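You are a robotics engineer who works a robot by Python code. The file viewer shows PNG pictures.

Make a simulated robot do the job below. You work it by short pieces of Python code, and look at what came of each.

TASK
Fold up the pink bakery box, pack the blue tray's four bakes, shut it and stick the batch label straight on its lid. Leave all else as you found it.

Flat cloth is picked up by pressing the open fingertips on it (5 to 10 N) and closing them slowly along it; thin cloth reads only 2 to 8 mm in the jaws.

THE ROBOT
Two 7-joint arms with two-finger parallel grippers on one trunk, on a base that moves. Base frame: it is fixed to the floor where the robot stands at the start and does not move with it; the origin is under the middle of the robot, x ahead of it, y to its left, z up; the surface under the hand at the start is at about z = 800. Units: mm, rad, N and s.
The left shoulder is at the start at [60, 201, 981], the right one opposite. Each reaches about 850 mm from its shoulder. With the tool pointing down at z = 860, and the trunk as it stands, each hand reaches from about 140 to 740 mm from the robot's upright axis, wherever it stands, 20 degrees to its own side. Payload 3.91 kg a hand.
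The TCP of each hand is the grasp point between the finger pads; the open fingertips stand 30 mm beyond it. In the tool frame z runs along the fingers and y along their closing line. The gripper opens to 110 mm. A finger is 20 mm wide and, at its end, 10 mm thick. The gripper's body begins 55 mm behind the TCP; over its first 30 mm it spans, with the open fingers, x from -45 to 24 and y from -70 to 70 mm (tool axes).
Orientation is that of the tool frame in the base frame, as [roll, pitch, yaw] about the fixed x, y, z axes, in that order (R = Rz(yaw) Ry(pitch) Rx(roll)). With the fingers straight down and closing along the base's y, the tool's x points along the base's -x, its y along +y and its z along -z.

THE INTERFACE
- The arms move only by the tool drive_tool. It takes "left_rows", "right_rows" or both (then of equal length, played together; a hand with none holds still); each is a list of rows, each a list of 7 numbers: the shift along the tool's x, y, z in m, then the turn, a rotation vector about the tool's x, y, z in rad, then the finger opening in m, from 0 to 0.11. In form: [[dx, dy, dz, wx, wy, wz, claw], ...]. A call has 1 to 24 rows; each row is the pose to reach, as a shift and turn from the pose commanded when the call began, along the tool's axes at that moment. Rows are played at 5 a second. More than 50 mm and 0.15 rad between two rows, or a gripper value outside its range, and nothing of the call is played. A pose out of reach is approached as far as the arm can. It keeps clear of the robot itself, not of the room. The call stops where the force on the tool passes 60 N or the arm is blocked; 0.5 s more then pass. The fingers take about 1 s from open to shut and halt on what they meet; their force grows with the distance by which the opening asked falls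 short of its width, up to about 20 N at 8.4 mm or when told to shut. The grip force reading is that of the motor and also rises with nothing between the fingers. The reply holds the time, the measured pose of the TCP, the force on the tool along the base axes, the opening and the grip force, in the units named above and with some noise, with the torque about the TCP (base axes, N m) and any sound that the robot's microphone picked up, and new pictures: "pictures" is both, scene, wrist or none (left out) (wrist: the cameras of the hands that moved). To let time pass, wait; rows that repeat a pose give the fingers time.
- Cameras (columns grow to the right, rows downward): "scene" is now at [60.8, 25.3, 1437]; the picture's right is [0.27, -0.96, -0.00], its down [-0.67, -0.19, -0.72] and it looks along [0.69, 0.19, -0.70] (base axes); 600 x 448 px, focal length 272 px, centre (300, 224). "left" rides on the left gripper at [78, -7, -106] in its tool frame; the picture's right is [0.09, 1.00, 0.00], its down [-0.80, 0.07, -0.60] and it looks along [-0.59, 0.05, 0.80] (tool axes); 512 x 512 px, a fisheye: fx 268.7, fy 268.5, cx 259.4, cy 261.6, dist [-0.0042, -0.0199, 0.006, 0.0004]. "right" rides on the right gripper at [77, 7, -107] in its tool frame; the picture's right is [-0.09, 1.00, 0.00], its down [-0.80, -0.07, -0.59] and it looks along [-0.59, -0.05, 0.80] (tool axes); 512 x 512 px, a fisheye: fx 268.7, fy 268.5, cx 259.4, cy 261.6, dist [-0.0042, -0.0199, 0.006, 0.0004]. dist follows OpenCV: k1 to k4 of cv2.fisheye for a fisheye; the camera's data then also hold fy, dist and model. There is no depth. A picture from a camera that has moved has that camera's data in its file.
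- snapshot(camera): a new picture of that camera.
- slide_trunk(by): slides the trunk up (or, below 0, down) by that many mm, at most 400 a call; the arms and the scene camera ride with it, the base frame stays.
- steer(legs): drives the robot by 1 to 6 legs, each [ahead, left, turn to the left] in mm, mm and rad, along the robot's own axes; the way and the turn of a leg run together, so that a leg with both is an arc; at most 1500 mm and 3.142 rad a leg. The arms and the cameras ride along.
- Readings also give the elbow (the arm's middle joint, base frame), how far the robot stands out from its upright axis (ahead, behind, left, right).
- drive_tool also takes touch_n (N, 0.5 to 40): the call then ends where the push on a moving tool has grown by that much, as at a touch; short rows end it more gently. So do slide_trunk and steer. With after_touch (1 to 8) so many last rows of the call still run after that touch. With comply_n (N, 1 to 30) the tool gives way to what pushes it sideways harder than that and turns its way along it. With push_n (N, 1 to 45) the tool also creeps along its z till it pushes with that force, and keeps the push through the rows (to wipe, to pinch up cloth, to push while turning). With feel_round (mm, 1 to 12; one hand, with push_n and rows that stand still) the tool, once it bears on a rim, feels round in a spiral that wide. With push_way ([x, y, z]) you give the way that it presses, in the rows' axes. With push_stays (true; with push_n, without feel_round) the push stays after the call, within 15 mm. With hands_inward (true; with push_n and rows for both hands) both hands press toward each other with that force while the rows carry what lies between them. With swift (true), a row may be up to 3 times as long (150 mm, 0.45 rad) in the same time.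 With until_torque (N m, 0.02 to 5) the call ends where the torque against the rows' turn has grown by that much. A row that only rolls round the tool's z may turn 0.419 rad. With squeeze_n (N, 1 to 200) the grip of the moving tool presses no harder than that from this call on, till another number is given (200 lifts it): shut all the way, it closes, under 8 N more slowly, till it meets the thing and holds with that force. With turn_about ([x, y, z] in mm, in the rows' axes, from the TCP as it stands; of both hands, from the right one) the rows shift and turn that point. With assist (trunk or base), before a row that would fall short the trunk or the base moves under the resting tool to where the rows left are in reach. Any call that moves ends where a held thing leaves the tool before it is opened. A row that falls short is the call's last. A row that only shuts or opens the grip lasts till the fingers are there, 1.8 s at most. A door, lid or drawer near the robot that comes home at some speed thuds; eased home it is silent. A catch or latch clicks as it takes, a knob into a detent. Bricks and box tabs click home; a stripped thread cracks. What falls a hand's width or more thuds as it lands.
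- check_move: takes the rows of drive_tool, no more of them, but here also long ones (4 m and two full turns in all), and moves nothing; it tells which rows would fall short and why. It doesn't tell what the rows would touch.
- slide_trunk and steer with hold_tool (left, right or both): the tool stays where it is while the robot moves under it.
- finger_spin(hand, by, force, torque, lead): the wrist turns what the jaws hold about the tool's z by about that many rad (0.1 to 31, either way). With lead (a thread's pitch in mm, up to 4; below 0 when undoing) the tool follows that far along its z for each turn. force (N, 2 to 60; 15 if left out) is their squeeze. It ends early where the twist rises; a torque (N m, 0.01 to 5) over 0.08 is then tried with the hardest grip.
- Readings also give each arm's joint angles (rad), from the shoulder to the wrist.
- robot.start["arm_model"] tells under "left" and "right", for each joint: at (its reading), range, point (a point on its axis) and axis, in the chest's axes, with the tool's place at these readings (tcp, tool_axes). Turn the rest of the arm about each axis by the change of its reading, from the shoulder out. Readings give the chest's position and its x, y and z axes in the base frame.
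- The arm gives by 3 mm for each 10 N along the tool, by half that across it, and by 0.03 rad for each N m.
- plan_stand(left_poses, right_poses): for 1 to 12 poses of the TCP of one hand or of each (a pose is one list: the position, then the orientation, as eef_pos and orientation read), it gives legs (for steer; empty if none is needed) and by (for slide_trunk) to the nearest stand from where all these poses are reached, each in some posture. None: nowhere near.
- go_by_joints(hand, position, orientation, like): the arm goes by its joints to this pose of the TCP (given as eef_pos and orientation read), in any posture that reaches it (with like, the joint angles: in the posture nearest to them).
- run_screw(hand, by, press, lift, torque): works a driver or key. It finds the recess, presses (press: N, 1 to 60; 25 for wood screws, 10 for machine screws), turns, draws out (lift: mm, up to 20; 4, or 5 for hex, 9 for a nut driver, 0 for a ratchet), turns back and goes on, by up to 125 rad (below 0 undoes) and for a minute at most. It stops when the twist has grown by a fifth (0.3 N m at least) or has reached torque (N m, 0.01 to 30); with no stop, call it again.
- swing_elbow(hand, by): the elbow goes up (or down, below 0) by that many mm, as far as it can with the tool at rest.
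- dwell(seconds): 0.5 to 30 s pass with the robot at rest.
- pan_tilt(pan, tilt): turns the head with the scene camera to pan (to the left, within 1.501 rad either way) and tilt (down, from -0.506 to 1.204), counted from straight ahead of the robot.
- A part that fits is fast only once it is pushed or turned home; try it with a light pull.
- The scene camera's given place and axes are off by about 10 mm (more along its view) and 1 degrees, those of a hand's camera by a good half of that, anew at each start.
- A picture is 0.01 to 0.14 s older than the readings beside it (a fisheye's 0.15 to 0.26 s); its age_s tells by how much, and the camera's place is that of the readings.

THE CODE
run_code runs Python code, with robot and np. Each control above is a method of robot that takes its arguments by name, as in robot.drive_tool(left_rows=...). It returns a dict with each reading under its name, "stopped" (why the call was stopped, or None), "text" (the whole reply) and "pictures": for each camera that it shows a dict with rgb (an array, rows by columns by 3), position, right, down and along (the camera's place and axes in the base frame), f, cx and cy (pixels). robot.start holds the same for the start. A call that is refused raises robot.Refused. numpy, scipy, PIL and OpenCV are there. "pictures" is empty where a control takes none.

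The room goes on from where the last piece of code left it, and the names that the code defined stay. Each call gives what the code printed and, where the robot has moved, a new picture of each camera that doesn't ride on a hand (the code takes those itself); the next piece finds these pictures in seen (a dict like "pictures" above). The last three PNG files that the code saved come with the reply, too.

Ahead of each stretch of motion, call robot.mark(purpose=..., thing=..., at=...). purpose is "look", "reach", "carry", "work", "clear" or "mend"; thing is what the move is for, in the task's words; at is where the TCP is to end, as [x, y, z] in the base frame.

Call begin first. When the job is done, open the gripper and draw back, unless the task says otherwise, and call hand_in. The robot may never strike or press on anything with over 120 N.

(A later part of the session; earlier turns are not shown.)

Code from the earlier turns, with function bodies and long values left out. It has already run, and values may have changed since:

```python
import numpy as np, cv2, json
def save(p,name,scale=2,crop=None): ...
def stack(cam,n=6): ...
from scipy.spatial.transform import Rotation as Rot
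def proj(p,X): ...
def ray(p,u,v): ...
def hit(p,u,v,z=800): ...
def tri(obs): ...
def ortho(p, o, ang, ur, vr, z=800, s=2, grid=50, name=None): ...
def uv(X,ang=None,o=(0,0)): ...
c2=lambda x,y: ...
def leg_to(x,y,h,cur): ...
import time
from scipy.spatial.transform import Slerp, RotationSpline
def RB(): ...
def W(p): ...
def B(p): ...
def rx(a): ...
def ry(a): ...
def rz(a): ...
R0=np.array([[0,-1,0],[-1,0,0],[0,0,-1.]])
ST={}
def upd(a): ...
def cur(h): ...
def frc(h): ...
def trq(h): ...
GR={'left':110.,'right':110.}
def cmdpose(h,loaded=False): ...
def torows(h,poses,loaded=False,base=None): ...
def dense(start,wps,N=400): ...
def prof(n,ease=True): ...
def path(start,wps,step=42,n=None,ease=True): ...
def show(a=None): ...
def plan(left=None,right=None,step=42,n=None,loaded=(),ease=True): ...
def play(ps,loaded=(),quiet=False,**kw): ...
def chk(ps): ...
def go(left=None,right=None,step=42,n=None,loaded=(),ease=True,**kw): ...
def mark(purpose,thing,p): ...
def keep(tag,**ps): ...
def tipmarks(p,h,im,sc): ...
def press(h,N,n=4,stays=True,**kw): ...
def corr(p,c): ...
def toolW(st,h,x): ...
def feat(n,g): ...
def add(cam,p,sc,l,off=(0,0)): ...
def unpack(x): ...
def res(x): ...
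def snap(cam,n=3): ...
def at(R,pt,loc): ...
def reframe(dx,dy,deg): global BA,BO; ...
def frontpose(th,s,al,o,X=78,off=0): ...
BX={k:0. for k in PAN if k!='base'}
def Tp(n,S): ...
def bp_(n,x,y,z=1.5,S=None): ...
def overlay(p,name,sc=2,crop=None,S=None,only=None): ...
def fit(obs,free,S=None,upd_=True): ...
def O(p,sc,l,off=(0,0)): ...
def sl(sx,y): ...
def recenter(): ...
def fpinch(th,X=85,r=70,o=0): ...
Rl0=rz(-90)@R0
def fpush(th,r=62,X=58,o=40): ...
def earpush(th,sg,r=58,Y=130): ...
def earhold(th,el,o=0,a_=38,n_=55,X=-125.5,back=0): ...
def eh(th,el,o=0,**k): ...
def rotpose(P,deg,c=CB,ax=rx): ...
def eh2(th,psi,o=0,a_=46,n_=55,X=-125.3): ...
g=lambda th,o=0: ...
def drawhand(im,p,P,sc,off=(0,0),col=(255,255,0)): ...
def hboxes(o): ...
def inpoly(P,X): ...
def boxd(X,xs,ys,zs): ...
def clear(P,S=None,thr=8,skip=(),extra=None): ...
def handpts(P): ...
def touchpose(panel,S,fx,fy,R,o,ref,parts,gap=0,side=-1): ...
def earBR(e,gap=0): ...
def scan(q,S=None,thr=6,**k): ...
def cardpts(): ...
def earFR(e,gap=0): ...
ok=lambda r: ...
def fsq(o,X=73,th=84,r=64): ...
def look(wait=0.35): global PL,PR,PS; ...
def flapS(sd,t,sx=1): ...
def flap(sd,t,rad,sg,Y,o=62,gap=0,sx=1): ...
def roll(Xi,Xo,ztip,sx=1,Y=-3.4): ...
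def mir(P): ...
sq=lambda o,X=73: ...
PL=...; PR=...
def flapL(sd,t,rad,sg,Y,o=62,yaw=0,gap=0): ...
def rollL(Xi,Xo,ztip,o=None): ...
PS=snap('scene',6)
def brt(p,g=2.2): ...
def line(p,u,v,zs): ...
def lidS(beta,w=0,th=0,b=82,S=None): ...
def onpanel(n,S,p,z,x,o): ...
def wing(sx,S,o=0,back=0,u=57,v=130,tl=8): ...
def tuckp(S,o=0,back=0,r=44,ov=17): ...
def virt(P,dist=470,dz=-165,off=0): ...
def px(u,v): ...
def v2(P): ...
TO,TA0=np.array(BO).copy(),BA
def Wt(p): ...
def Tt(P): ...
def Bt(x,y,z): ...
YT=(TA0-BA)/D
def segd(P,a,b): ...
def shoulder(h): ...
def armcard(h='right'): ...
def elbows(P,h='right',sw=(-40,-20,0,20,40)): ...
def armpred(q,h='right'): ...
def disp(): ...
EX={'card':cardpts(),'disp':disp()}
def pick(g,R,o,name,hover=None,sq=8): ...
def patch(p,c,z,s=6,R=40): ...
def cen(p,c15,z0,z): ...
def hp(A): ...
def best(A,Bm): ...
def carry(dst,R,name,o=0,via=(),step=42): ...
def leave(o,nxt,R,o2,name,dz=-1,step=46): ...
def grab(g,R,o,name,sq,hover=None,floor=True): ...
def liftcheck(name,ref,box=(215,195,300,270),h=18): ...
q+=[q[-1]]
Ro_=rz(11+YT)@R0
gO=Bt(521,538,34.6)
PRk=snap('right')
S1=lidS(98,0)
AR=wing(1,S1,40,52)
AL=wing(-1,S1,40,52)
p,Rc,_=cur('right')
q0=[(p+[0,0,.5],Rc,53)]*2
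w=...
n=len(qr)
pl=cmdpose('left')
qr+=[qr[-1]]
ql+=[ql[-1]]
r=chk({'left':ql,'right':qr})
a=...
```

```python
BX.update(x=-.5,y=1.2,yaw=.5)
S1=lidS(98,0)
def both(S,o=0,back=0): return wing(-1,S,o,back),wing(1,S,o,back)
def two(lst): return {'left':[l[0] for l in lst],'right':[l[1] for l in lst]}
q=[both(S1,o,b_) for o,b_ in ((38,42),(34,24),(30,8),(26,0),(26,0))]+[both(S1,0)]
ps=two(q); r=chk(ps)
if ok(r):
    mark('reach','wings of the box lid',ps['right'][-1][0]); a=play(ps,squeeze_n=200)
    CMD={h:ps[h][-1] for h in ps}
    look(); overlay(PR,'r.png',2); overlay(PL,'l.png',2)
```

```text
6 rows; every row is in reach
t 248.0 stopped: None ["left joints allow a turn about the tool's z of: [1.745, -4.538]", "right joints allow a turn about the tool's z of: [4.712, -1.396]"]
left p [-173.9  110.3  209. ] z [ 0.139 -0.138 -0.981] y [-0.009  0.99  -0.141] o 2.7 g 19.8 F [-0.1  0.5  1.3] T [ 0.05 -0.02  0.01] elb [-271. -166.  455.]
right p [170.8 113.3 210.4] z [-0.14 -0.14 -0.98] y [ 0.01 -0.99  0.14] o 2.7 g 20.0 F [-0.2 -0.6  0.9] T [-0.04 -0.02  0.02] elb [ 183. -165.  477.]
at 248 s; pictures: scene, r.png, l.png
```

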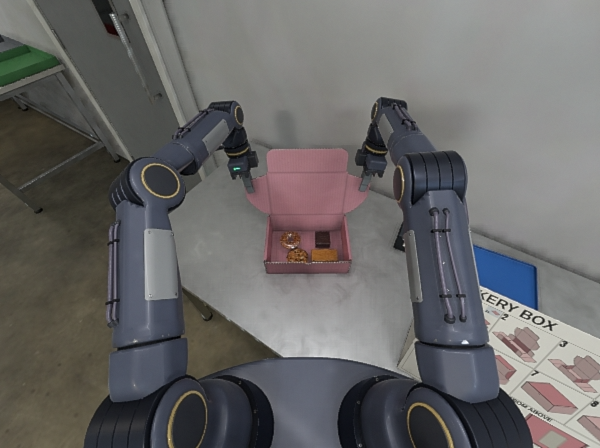

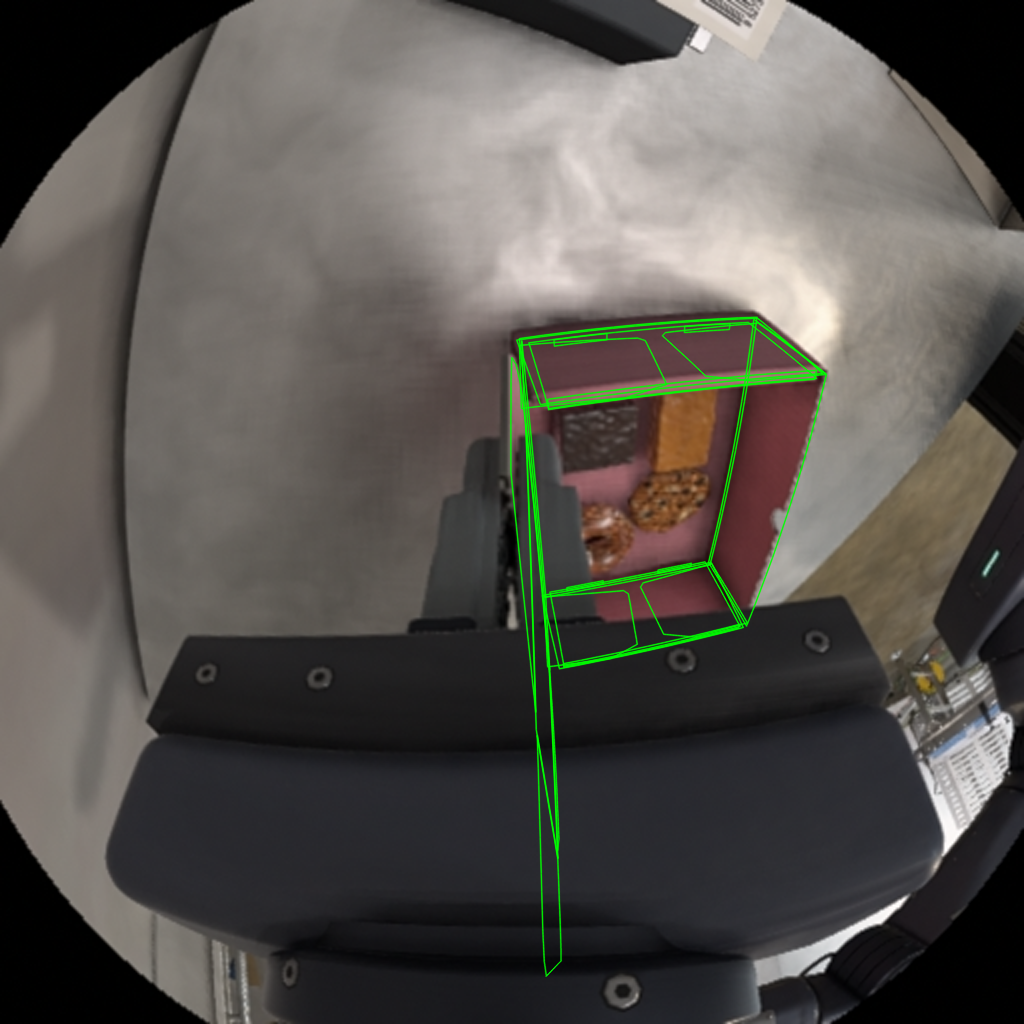

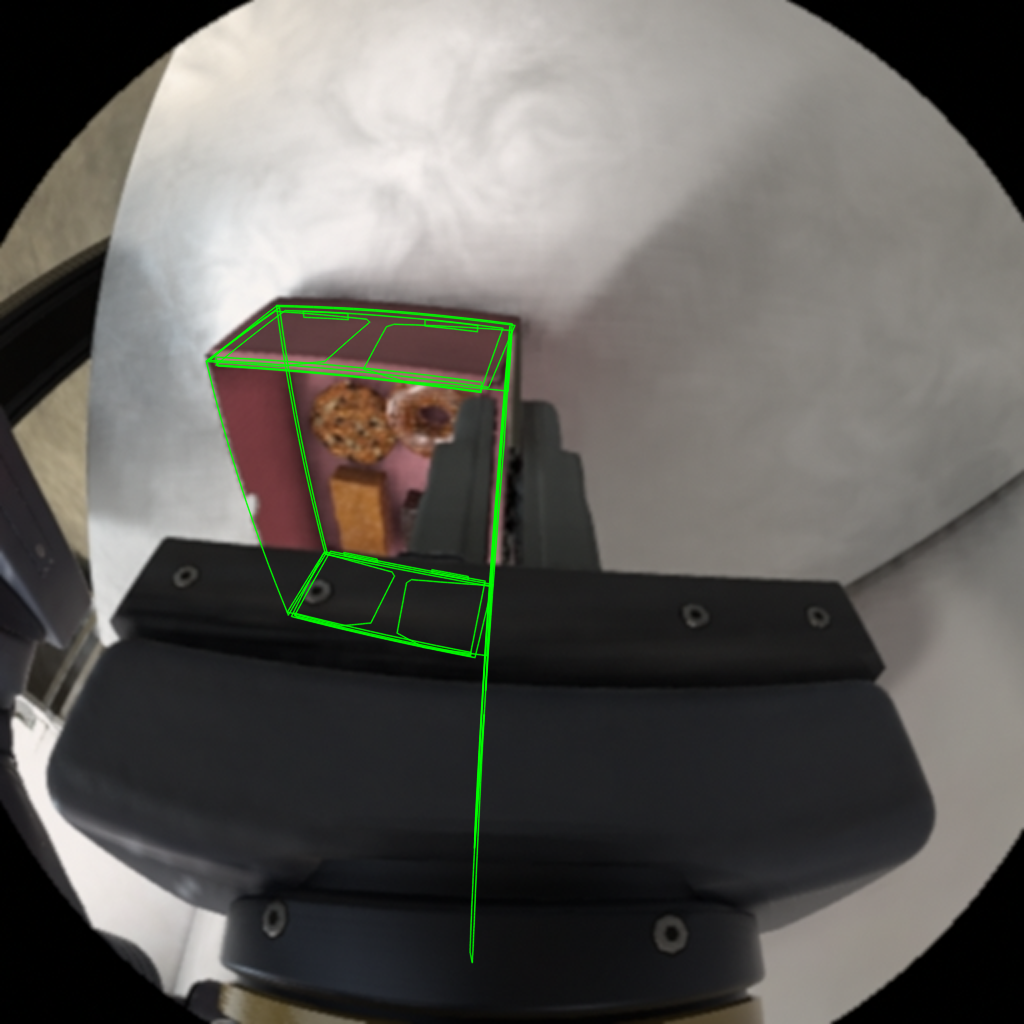

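```python
def play2(ps,**kw):
    n=len(next(iter(ps.values()))); k=int(np.ceil(n/24)); cuts=[round(i*n/k) for i in range(k+1)]
    for i,j in zip(cuts,cuts[1:]):
        a=upd(robot.drive_tool(**{h+'_rows':torows(h,q[i:j],base=CMD[h]) for h,q in ps.items()},**kw))
        for h,q in ps.items(): GR[h]=q[j-1][2]; CMD[h]=q[j-1]
        if a['stopped']:
            for h in ps: CMD[h]=cmdpose(h,True)
            break
    show(a); return a
ws=[3,9,16,24,32,40,48,56,64,72,80,87,93,96,96]
SS=[lidS(98-6*(w_/96)**2,w_) for w_ in ws]
ps=two([both(S) for S in SS]); r=chk(ps)
if ok(r):
    mark('work','wings of the box lid',ps['right'][-1][0]); a=play2(ps)
    BX.update(SS[-1]); look(); overlay(PR,'r.png',2); overlay(PL,'l.png',2); overlay(PS,'s.png',5,(190,80,410,280))
```

```text
15 rows; every row is in reach
t 251.2 stopped: None ["left joints allow a turn about the tool's z of: [3.84, -2.967]", "right joints allow a turn about the tool's z of: [3.316, -3.665]"]
left p [-111.3   41.   213.1] z [-0.018  0.102 -0.995] y [-0.993 -0.119  0.006] o 2.4 g 20.1 F [-3.3  0.7 -0.6] T [0.09 0.03 0.05] elb [-224. -229.  572.]
right p [109.9  41.4 213.5] z [ 0.013  0.104 -0.994] y [-0.995  0.096 -0.003] o 2.7 g 20.2 F [ 2.2 -1.2  2.7] T [-0.1  -0.    0.02] elb [  65. -255.  564.]
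at 251 s; pictures: scene, r.png, l.png, s.png
```

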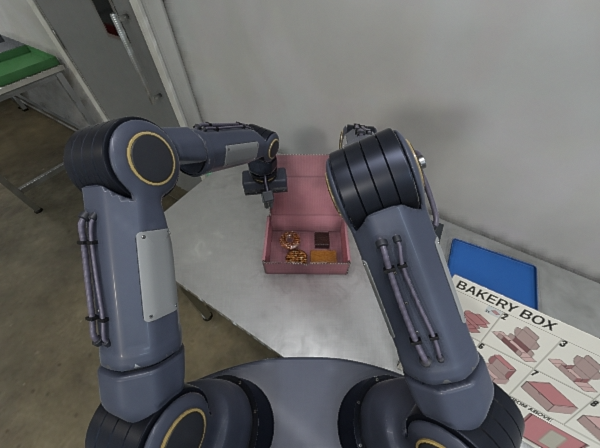

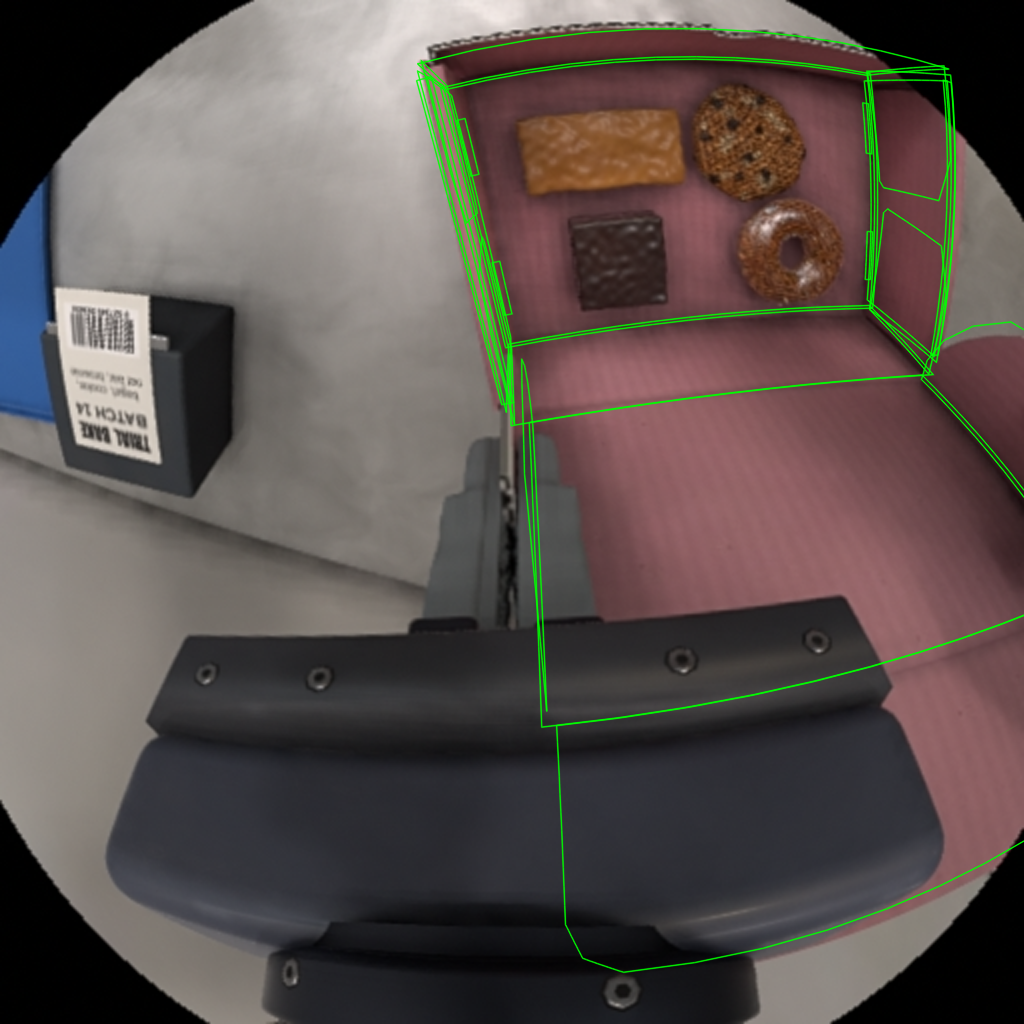

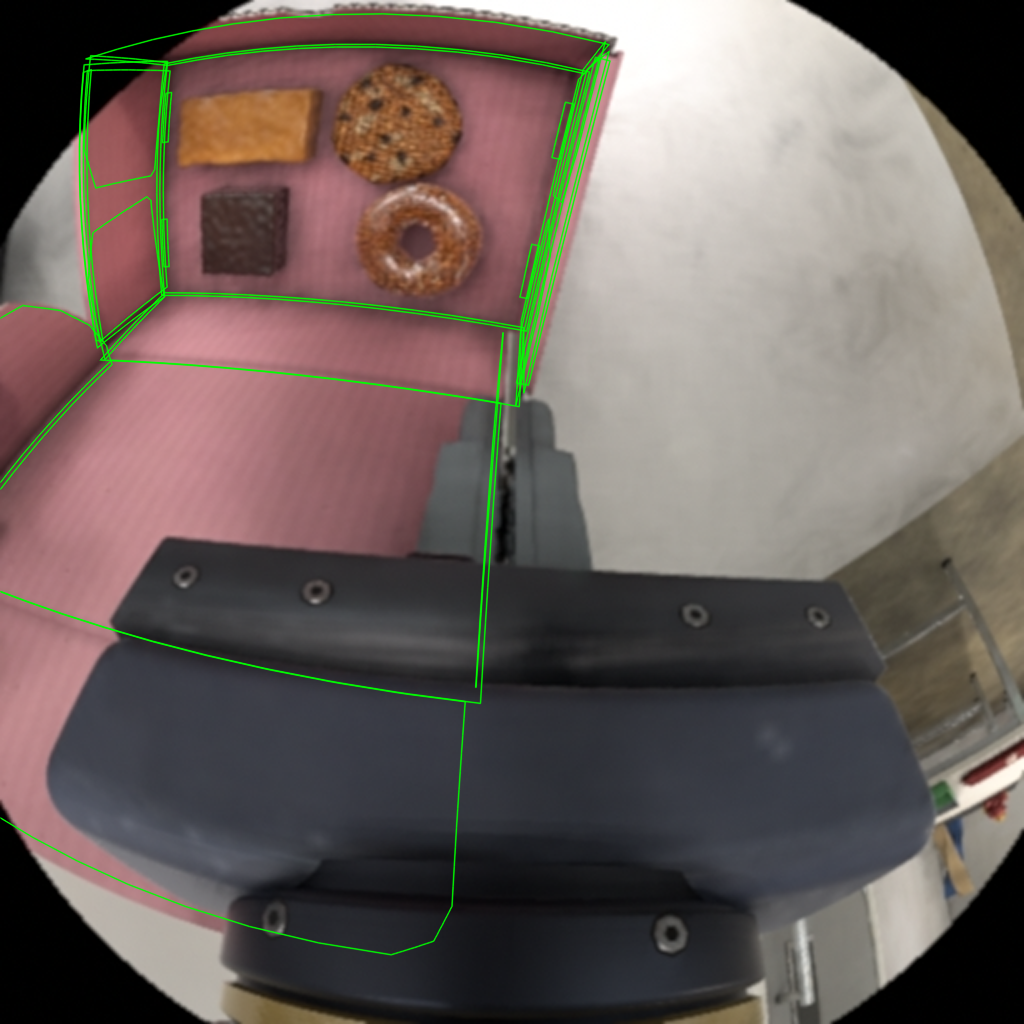

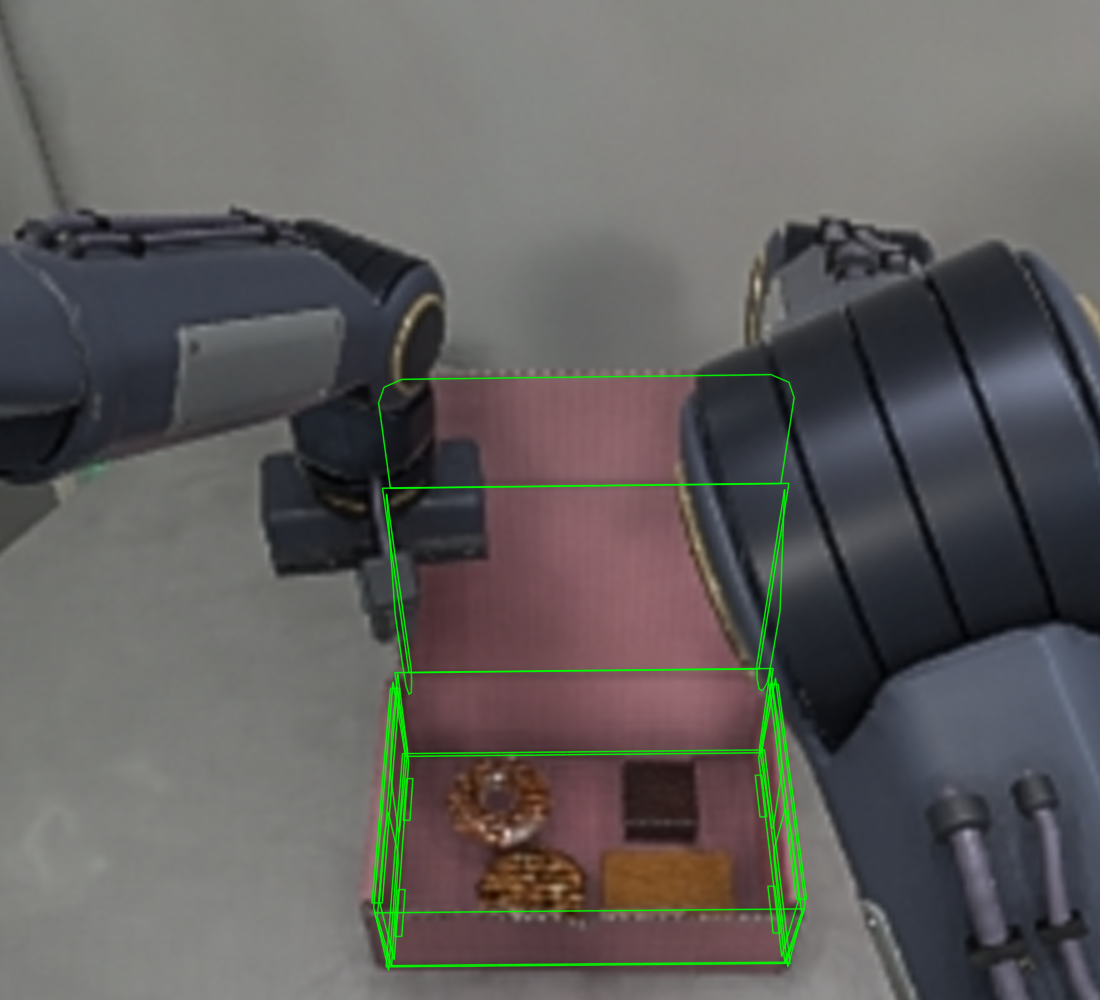

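```python
bs=[90,85,79,73,67,61,55,50,46,43,42,42]
SS=[lidS(b_,96) for b_ in bs]
ps=two([both(S) for S in SS]); r=chk(ps)
if ok(r):
    mark('work','lid of the pink bakery box',ps['right'][-1][0]); a=play2(ps,touch_n=10)
    BX.update(SS[-1]); look(); overlay(PR,'r.png',2); overlay(PL,'l.png',2); overlay(PS,'s.png',5,(190,80,410,280))
```

```text
12 rows; every row is in reach
t 257.0 stopped: None ["left joints allow a turn about the tool's z of: [0.0, -4.887]", "right joints allow a turn about the tool's z of: [4.887, 0.0]"]
left p [-110.6  -42.4  125.9] z [-0.028  0.832 -0.553] y [-0.993 -0.088 -0.082] o 2.4 g 19.9 F [-2.4  0.9 -1.6] T [-0.08 -0.1   0.01] elb [  49. -321.  490.]
right p [111.3 -40.1 129.2] z [ 0.009  0.834 -0.552] y [-0.995  0.062  0.078] o 2.7 g 20.0 F [3.  2.6 3.7] T [ 0.32 -0.03 -0.15] elb [ 149. -217.  552.]
at 257 s; pictures: scene, r.png, l.png, s.png
```

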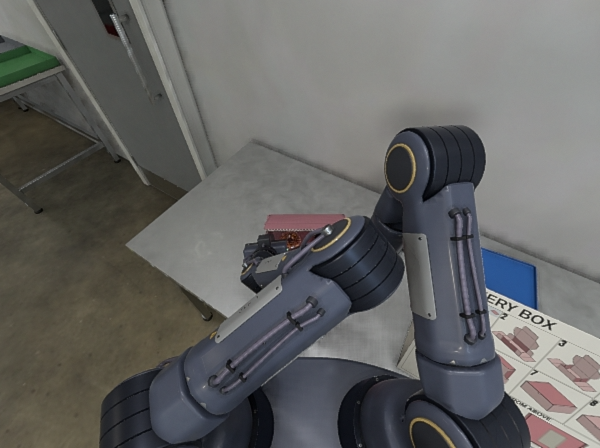

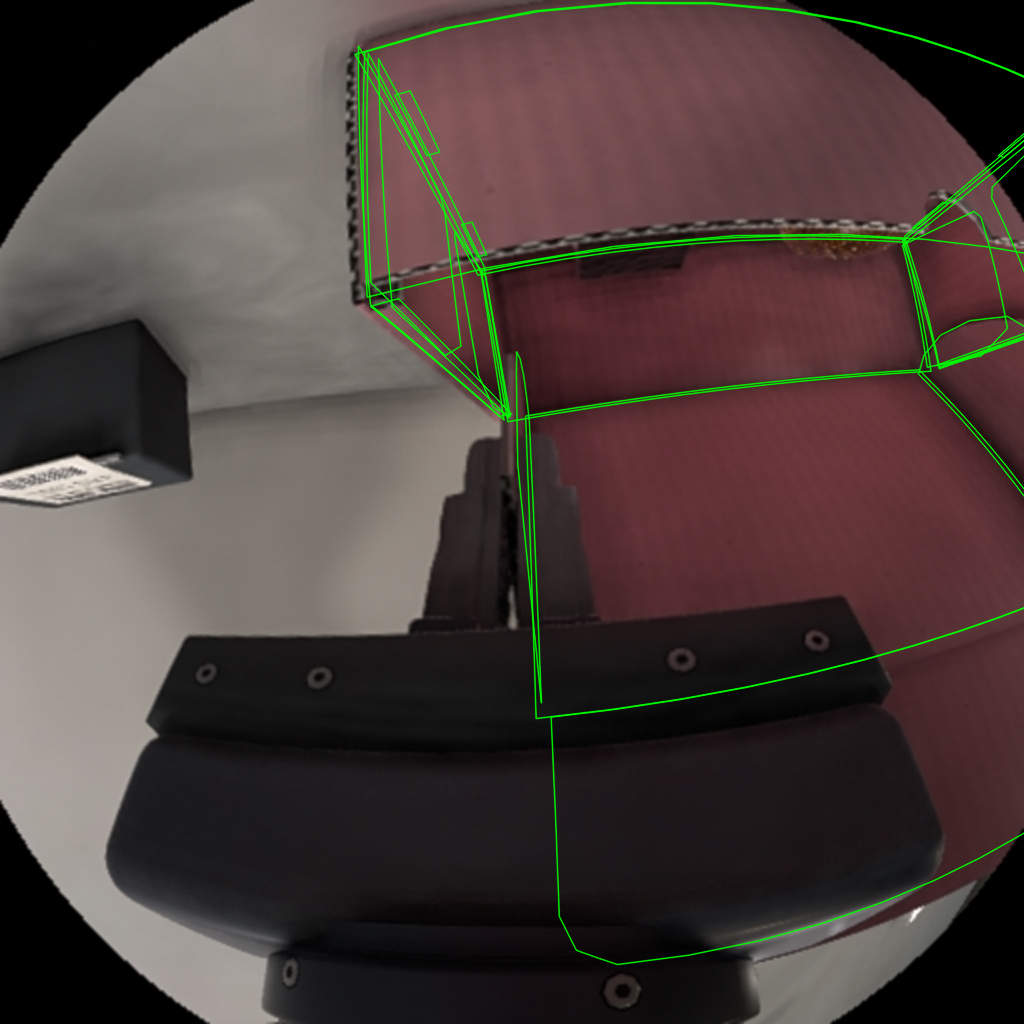

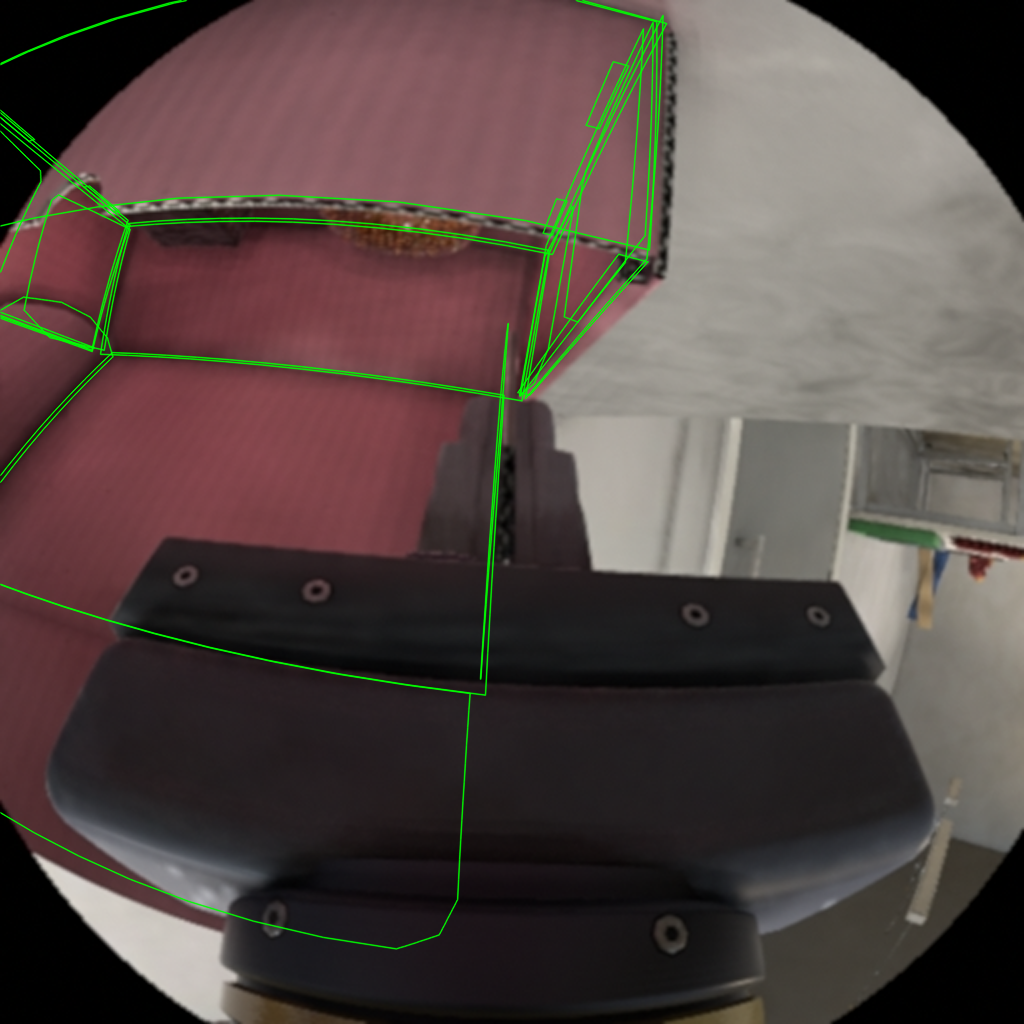

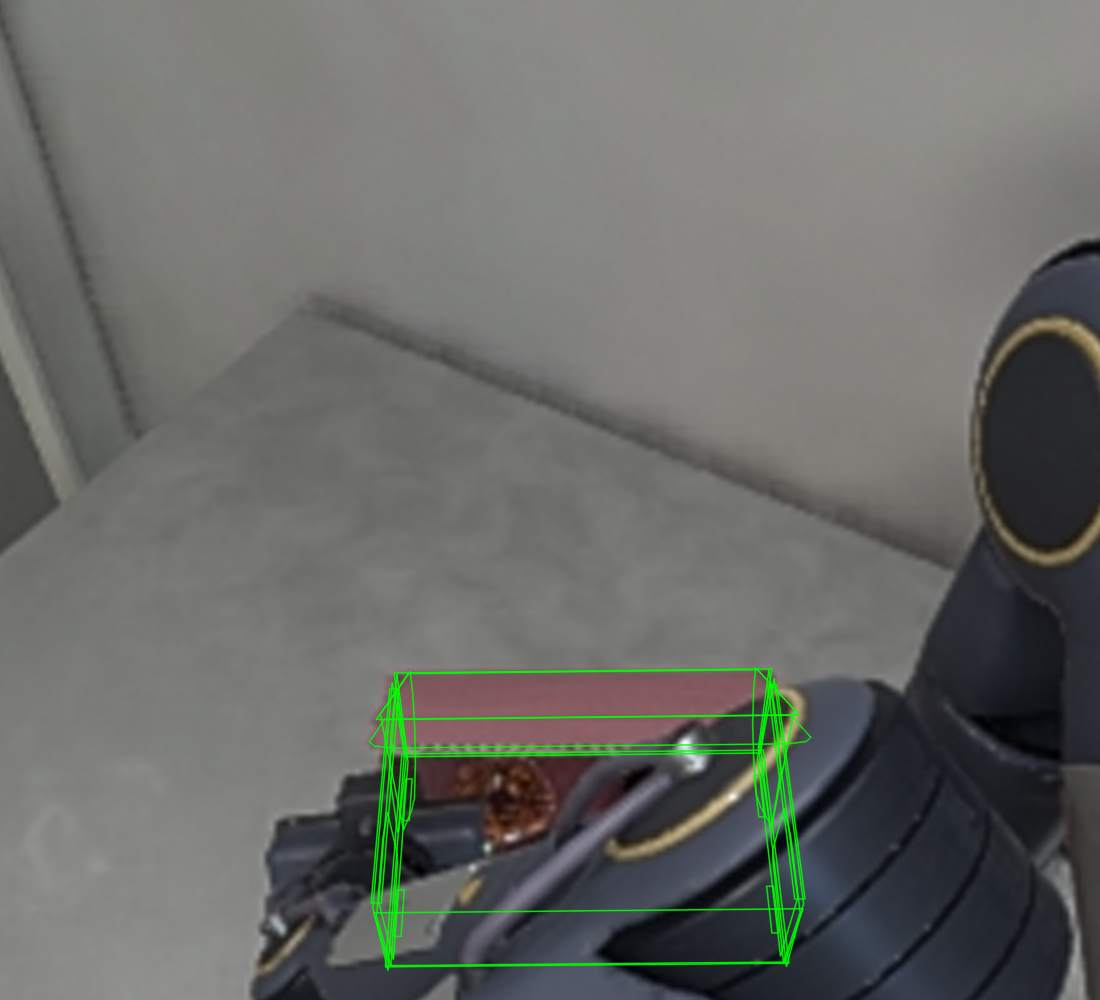

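```python
save(brt(PR,1.6),'r.png',4,(150,10,512,300)); save(brt(PL,1.6),'l.png',4,(0,0,362,290))
print(ST['left_joint angles'],ST['right_joint angles'],ST['chest position'])
```

```text
[-1.077, 1.424, -0.908, 2.178, 0.138, -0.745, 0.894] [-0.405, 1.002, -0.258, 2.204, 0.354, -0.986, -0.059] [189.5, 134.7, 1142.1]
at 257 s; pictures: r.png, l.png
```

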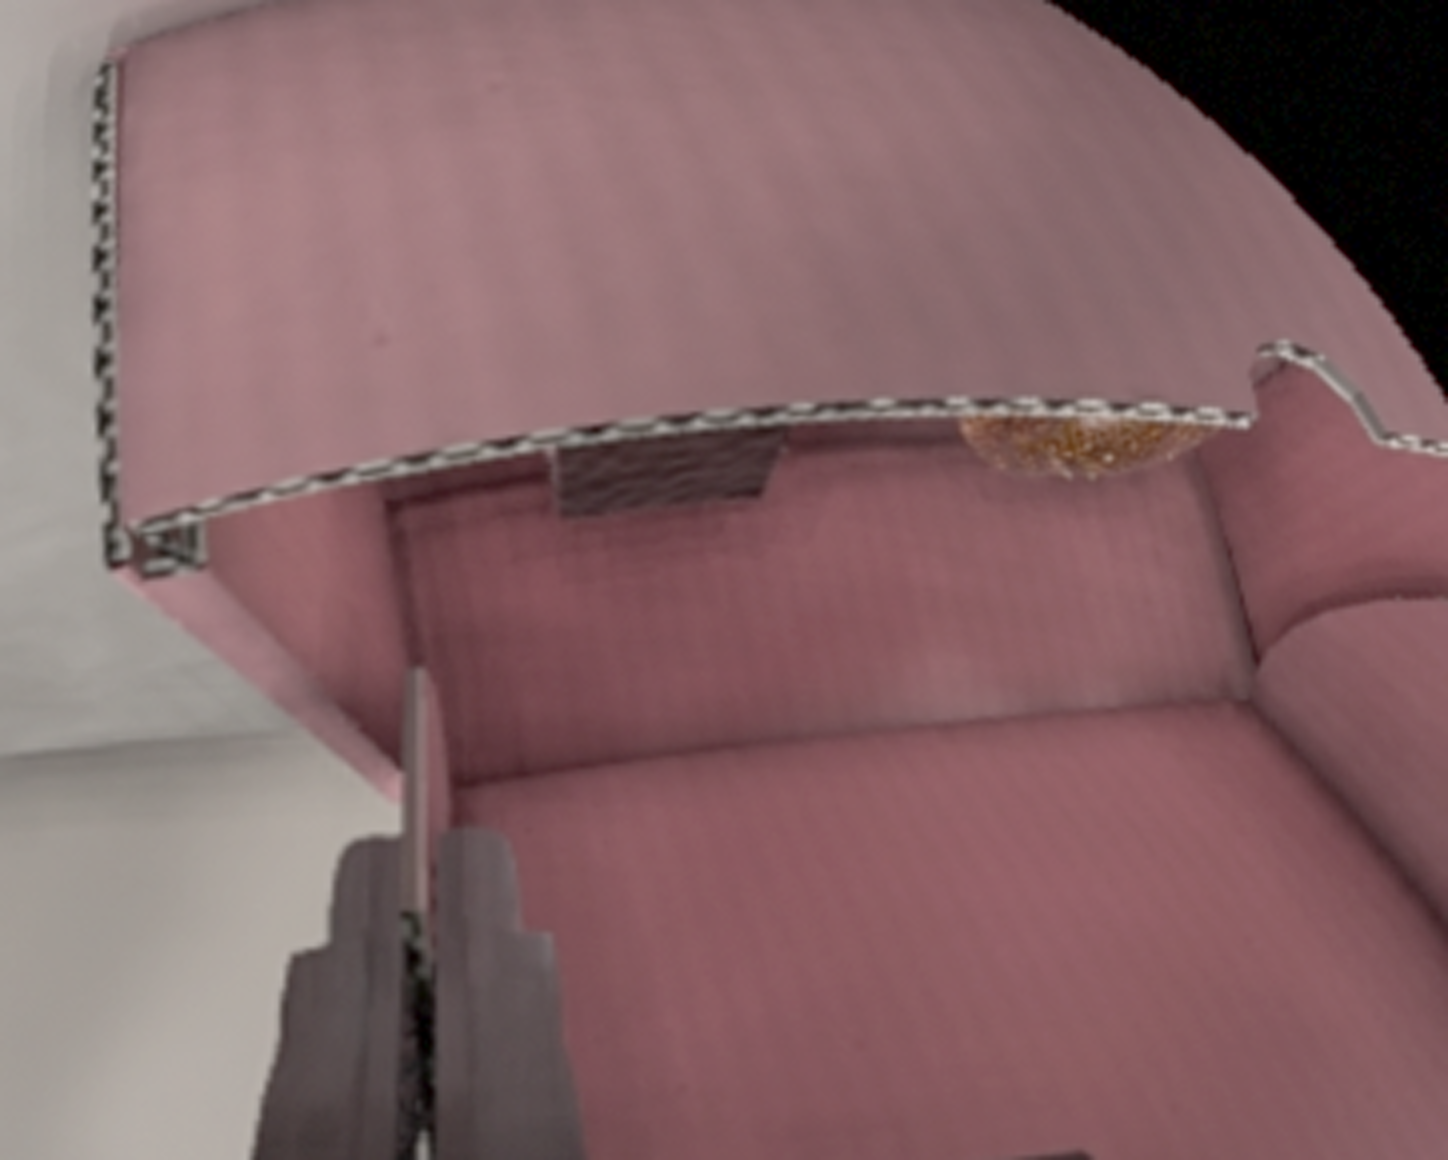

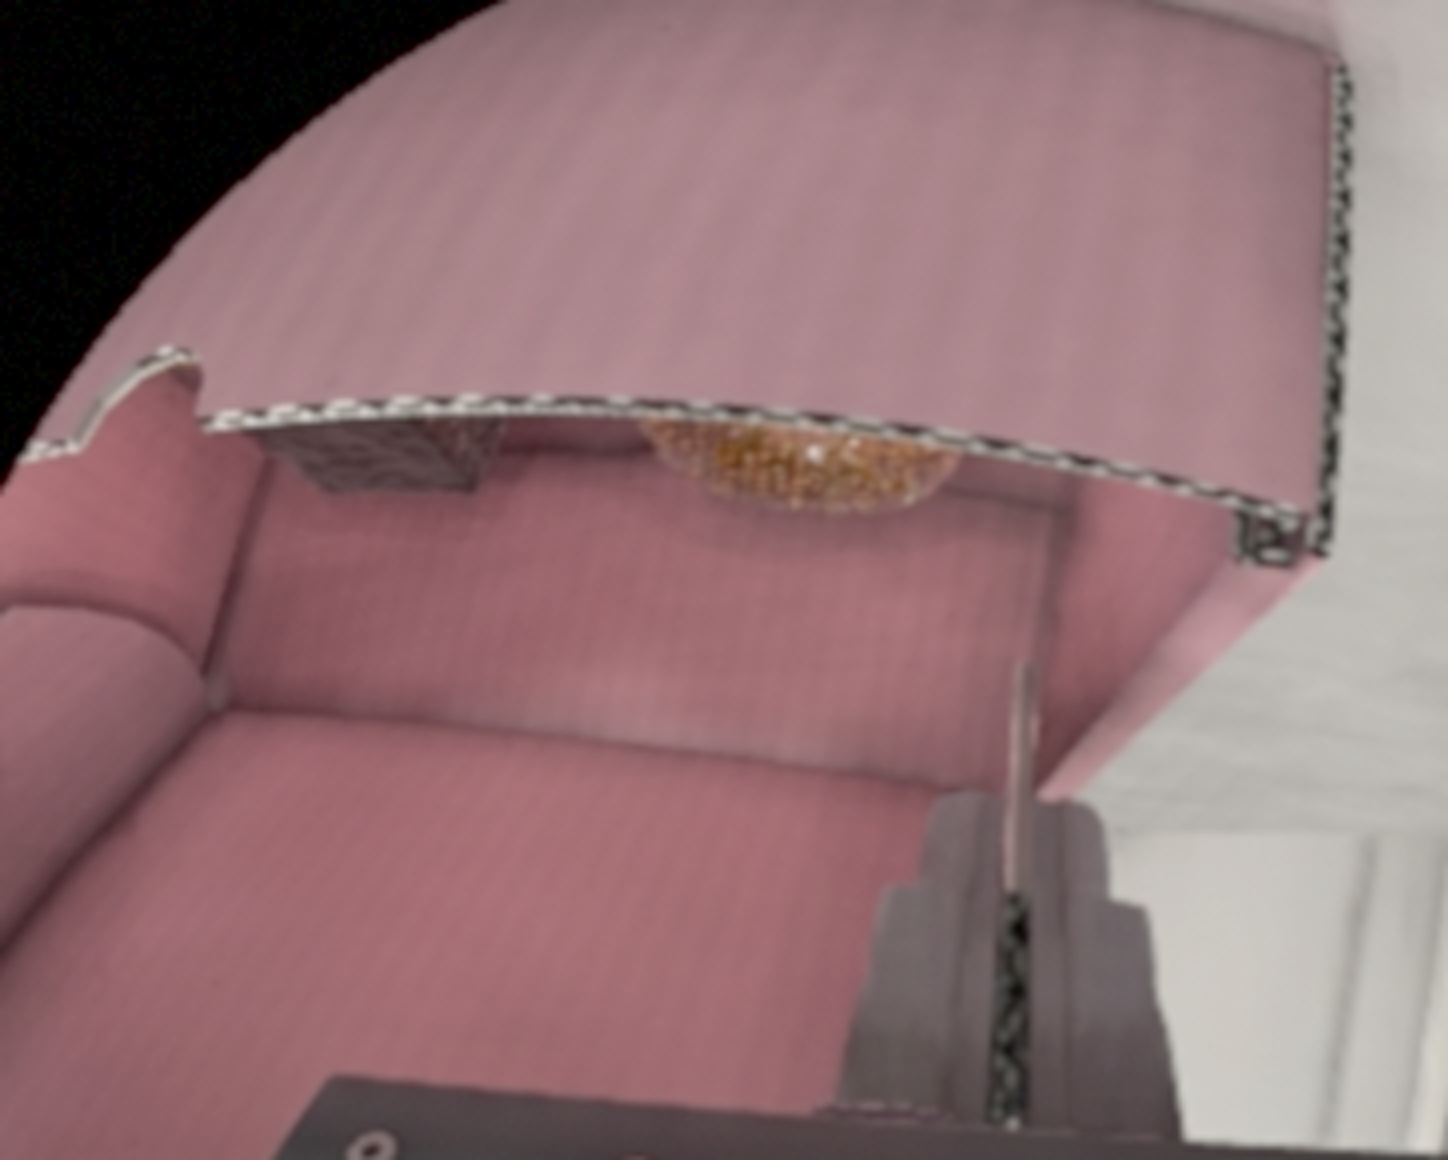

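```python
ob=O(PR,4,[(('front',124.8,-162.4,-1.5),135,522),(('front',124.8,-82.5,-1.5),122,52),(('front',11,-162.4,-1.5),1250,415),(('front',-11,-162.4,-1.5),1385,435),(('base',120,81,1.5),390,503),(('lid',-114,163,1.5),1250,700),(('sideR',207,-84,-1.5),106,568)],(150,10))+O(PL,4,[(('front',-124.8,-162.4,-1.5),1305,512),(('front',-124.8,-82.5,-1.5),1332,55),(('front',-11,-162.4,-1.5),200,418),(('front',11,-162.4,-1.5),78,443),(('base',-120,81,1.5),1075,515),(('lid',114,163,1.5),215,710),(('sideL',-207,-84,-1.5),1330,555)])
S=fit(ob,['x','y','yaw','front','back'],upd_=False)
for p,f,u in ob: print(f,(proj(p,W(bp_(*f,S=S)))-u).round(1))
S=fit(ob,['x','y','yaw','front','back','z','pitch'],upd_=False)
```

```text
{'x': -0.7, 'y': 2.8, 'yaw': -0.2, 'front': 86.5, 'back': 87.1} rms 2.57 max 5.6
('front', 124.8, -162.4, -1.5) [1.2 5.2]
('front', 124.8, -82.5, -1.5) [ 2.1 -1.5]
('front', 11, -162.4, -1.5) [2.3 5.6]
('front', -11, -162.4, -1.5) [0.1 4.7]
('base', 120, 81, 1.5) [-3.1 -0.2]
('lid', -114, 163, 1.5) [-2.8 -0.4]
('sideR', 207, -84, -1.5) [4.3 1.3]
('front', -124.8, -162.4, -1.5) [ 0.1 -0.9]
('front', -124.8, -82.5, -1.5) [-2.7 -2.4]
('front', -11, -162.4, -1.5) [ 0.5 -1.6]
('front', 11, -162.4, -1.5) [-0.5 -2.7]
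('base', -120, 81, 1.5) [-0.5 -2.7]
('lid', 114, 163, 1.5) [-0.7 -2.2]
('sideL', -207, -84, -1.5) [-1.9 -3.6]
{'x': -0.8, 'y': 2.7, 'yaw': -0.1, 'front': 87.4, 'back': 87.7, 'z': 1.1, 'pitch': 0.8} rms 2.51 max 5.6
at 257 s; pictures: none, as the robot has not moved
```

```python
BX.update(x=-.6,y=1.6,yaw=.2,front=86.5); BX.update(lidS(42,96))
S2=dict(BX,wingL=88)
TK=dict(r=39,ov=14)
pw,Rw0,_=CMD['left']
T0=tuckp(S2,26,0,**TK); TA_=tuckp(S2,26,30,**TK)
sl_=Slerp([0,1],Rot.from_matrix([Rw0,T0[1]]))
print('angle',np.degrees(Rot.from_matrix(T0[1]@Rw0.T).magnitude()))
zb=Rw0[:,2]
w=[(pw-zb*46+[-2,0,0],Rw0,16),(pw-zb*58+[-45,0,0],sl_(.25).as_matrix(),18),(np.array([-182,-78,178.]),sl_(.62).as_matrix(),24),(TA_[0]+[-10,-3,-4],sl_(.95).as_matrix(),26),TA_]
q0=[(pw+[-2,0,0],Rw0,16)]*2
ql=q0+path(q0[-1],w,step=46)
ex={'R':handpts(cur('right'))}
scan(ql[2:],S2,extra=ex,thr=12); r=chk({'left':ql})
fold=[(42,0),(42,16),(42,32),(41,48),(40,64),(38,80),(35,96),(28,96),(24,95),(21,91)]
qf=[tuckp(lidS(b_,88,t_),0,**TK) for b_,t_ in fold]
r=chk({'left':ql[::2]+[T0]+qf+[tuckp(lidS(21,88,88),10,45,**TK)]})
for (b_,t_),P in zip(fold,qf):
    S=lidS(b_,88,t_); print(b_,t_,P[0].round(),bp_('tuck',0,398,-1.5,S=S).round(1),clear((P[0],P[1],3),S,8,skip=('tuck',)))
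print(bp_('front',50,-162.4,1.5))
```

```text
angle 119.58130057571945
0 [-111.  -64.  142.] ['wingL:tip+:-1']
1 [-112.  -81.  153.] ['wingL:tip+:12']
20 rows; every row is in reach
22 rows; every row is in reach
42 0 [-127.  -53.  214.] [ -0.3 -78.3 239.6] []
42 16 [-127.  -59.  205.] [ -0.3 -90.4 222.5] []
42 32 [-127.  -62.  195.] [ -0.3 -97.2 202.8] []
41 48 [-127.  -65.  181.] [  -0.2 -100.1  178.5] []
40 64 [-127.  -63.  168.] [ -0.3 -96.4 154.9] []
38 80 [-127.  -60.  154.] [ -0.3 -87.5 130.7] ['wingL:fing-:3']
35 96 [-127.  -55.  139.] [ -0.3 -73.4 108.1] ['wingL:tip-:0']
28 96 [-127.  -61.  120.] [ -0.3 -75.5  87.4] ['wingL:tip-:0']
24 95 [-127.  -64.  109.] [ -0.3 -76.7  75.9] ['wingL:fing-:0']
21 91 [-127.  -68.  102.] [ -0.3 -81.1  68.6] ['wingL:fing-:1', 'earFL:fing-:5', 'sideL:fing-:3', 'ridgeL:fing-:3', 'innerL:fing-:3']
[ 49.69947454 -84.10552033  81.3425432 ]
at 257 s; pictures: scene
```

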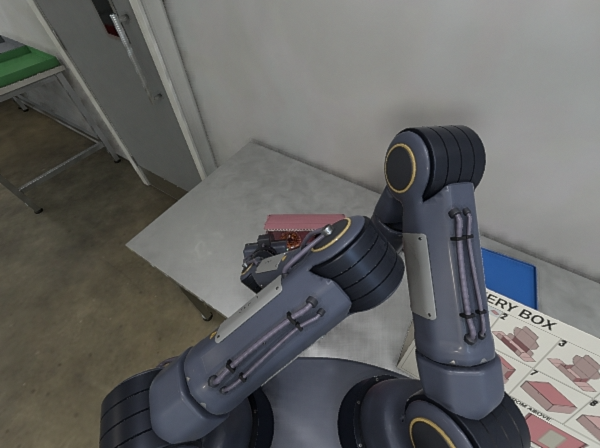

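```python
TK=dict(r=42,ov=12.5)
T0=tuckp(S2,26,0,**TK); TA_=tuckp(S2,26,28,**TK)
w=w[:3]+[(TA_[0]+[-10,-3,-4],sl_(.95).as_matrix(),26),TA_]
ql=q0+path(q0[-1],w,step=46); ql+=[ql[-1]]
scan(ql[3:],S2,extra=ex,thr=10); r=chk({'left':ql})
if ok(r):
    mark('reach','tuck flap of the box lid',T0[0]); a=play2({'left':ql})
    BX.update(wingL=88); look(); overlay(PL,'l.png',2); save(PL,'l0.png',2); overlay(PR,'r.png',2)
```

```text
21 rows; every row is in reach
t 262.3 stopped: None ["left joints allow a turn about the tool's z of: [2.618, -3.316]"]
left p [-157.9  -55.7  215.7] z [1.    0.009 0.001] y [-0.007  0.67   0.742] o 25.5 g 0.1 F [-0.4 -0.2  0.5] T [ 0.03  0.   -0.01] elb [-253. -172.  485.]
right p [109.2 -41.4 128.8] z [ 0.008  0.832 -0.554] y [-0.995  0.064  0.081] o 2.7 g 19.7 F [ 1.2 -0.6  3.9] T [0.31 0.05 0.08] elb [ 146. -218.  553.]
at 262 s; pictures: scene, l.png, l0.png, r.png
```

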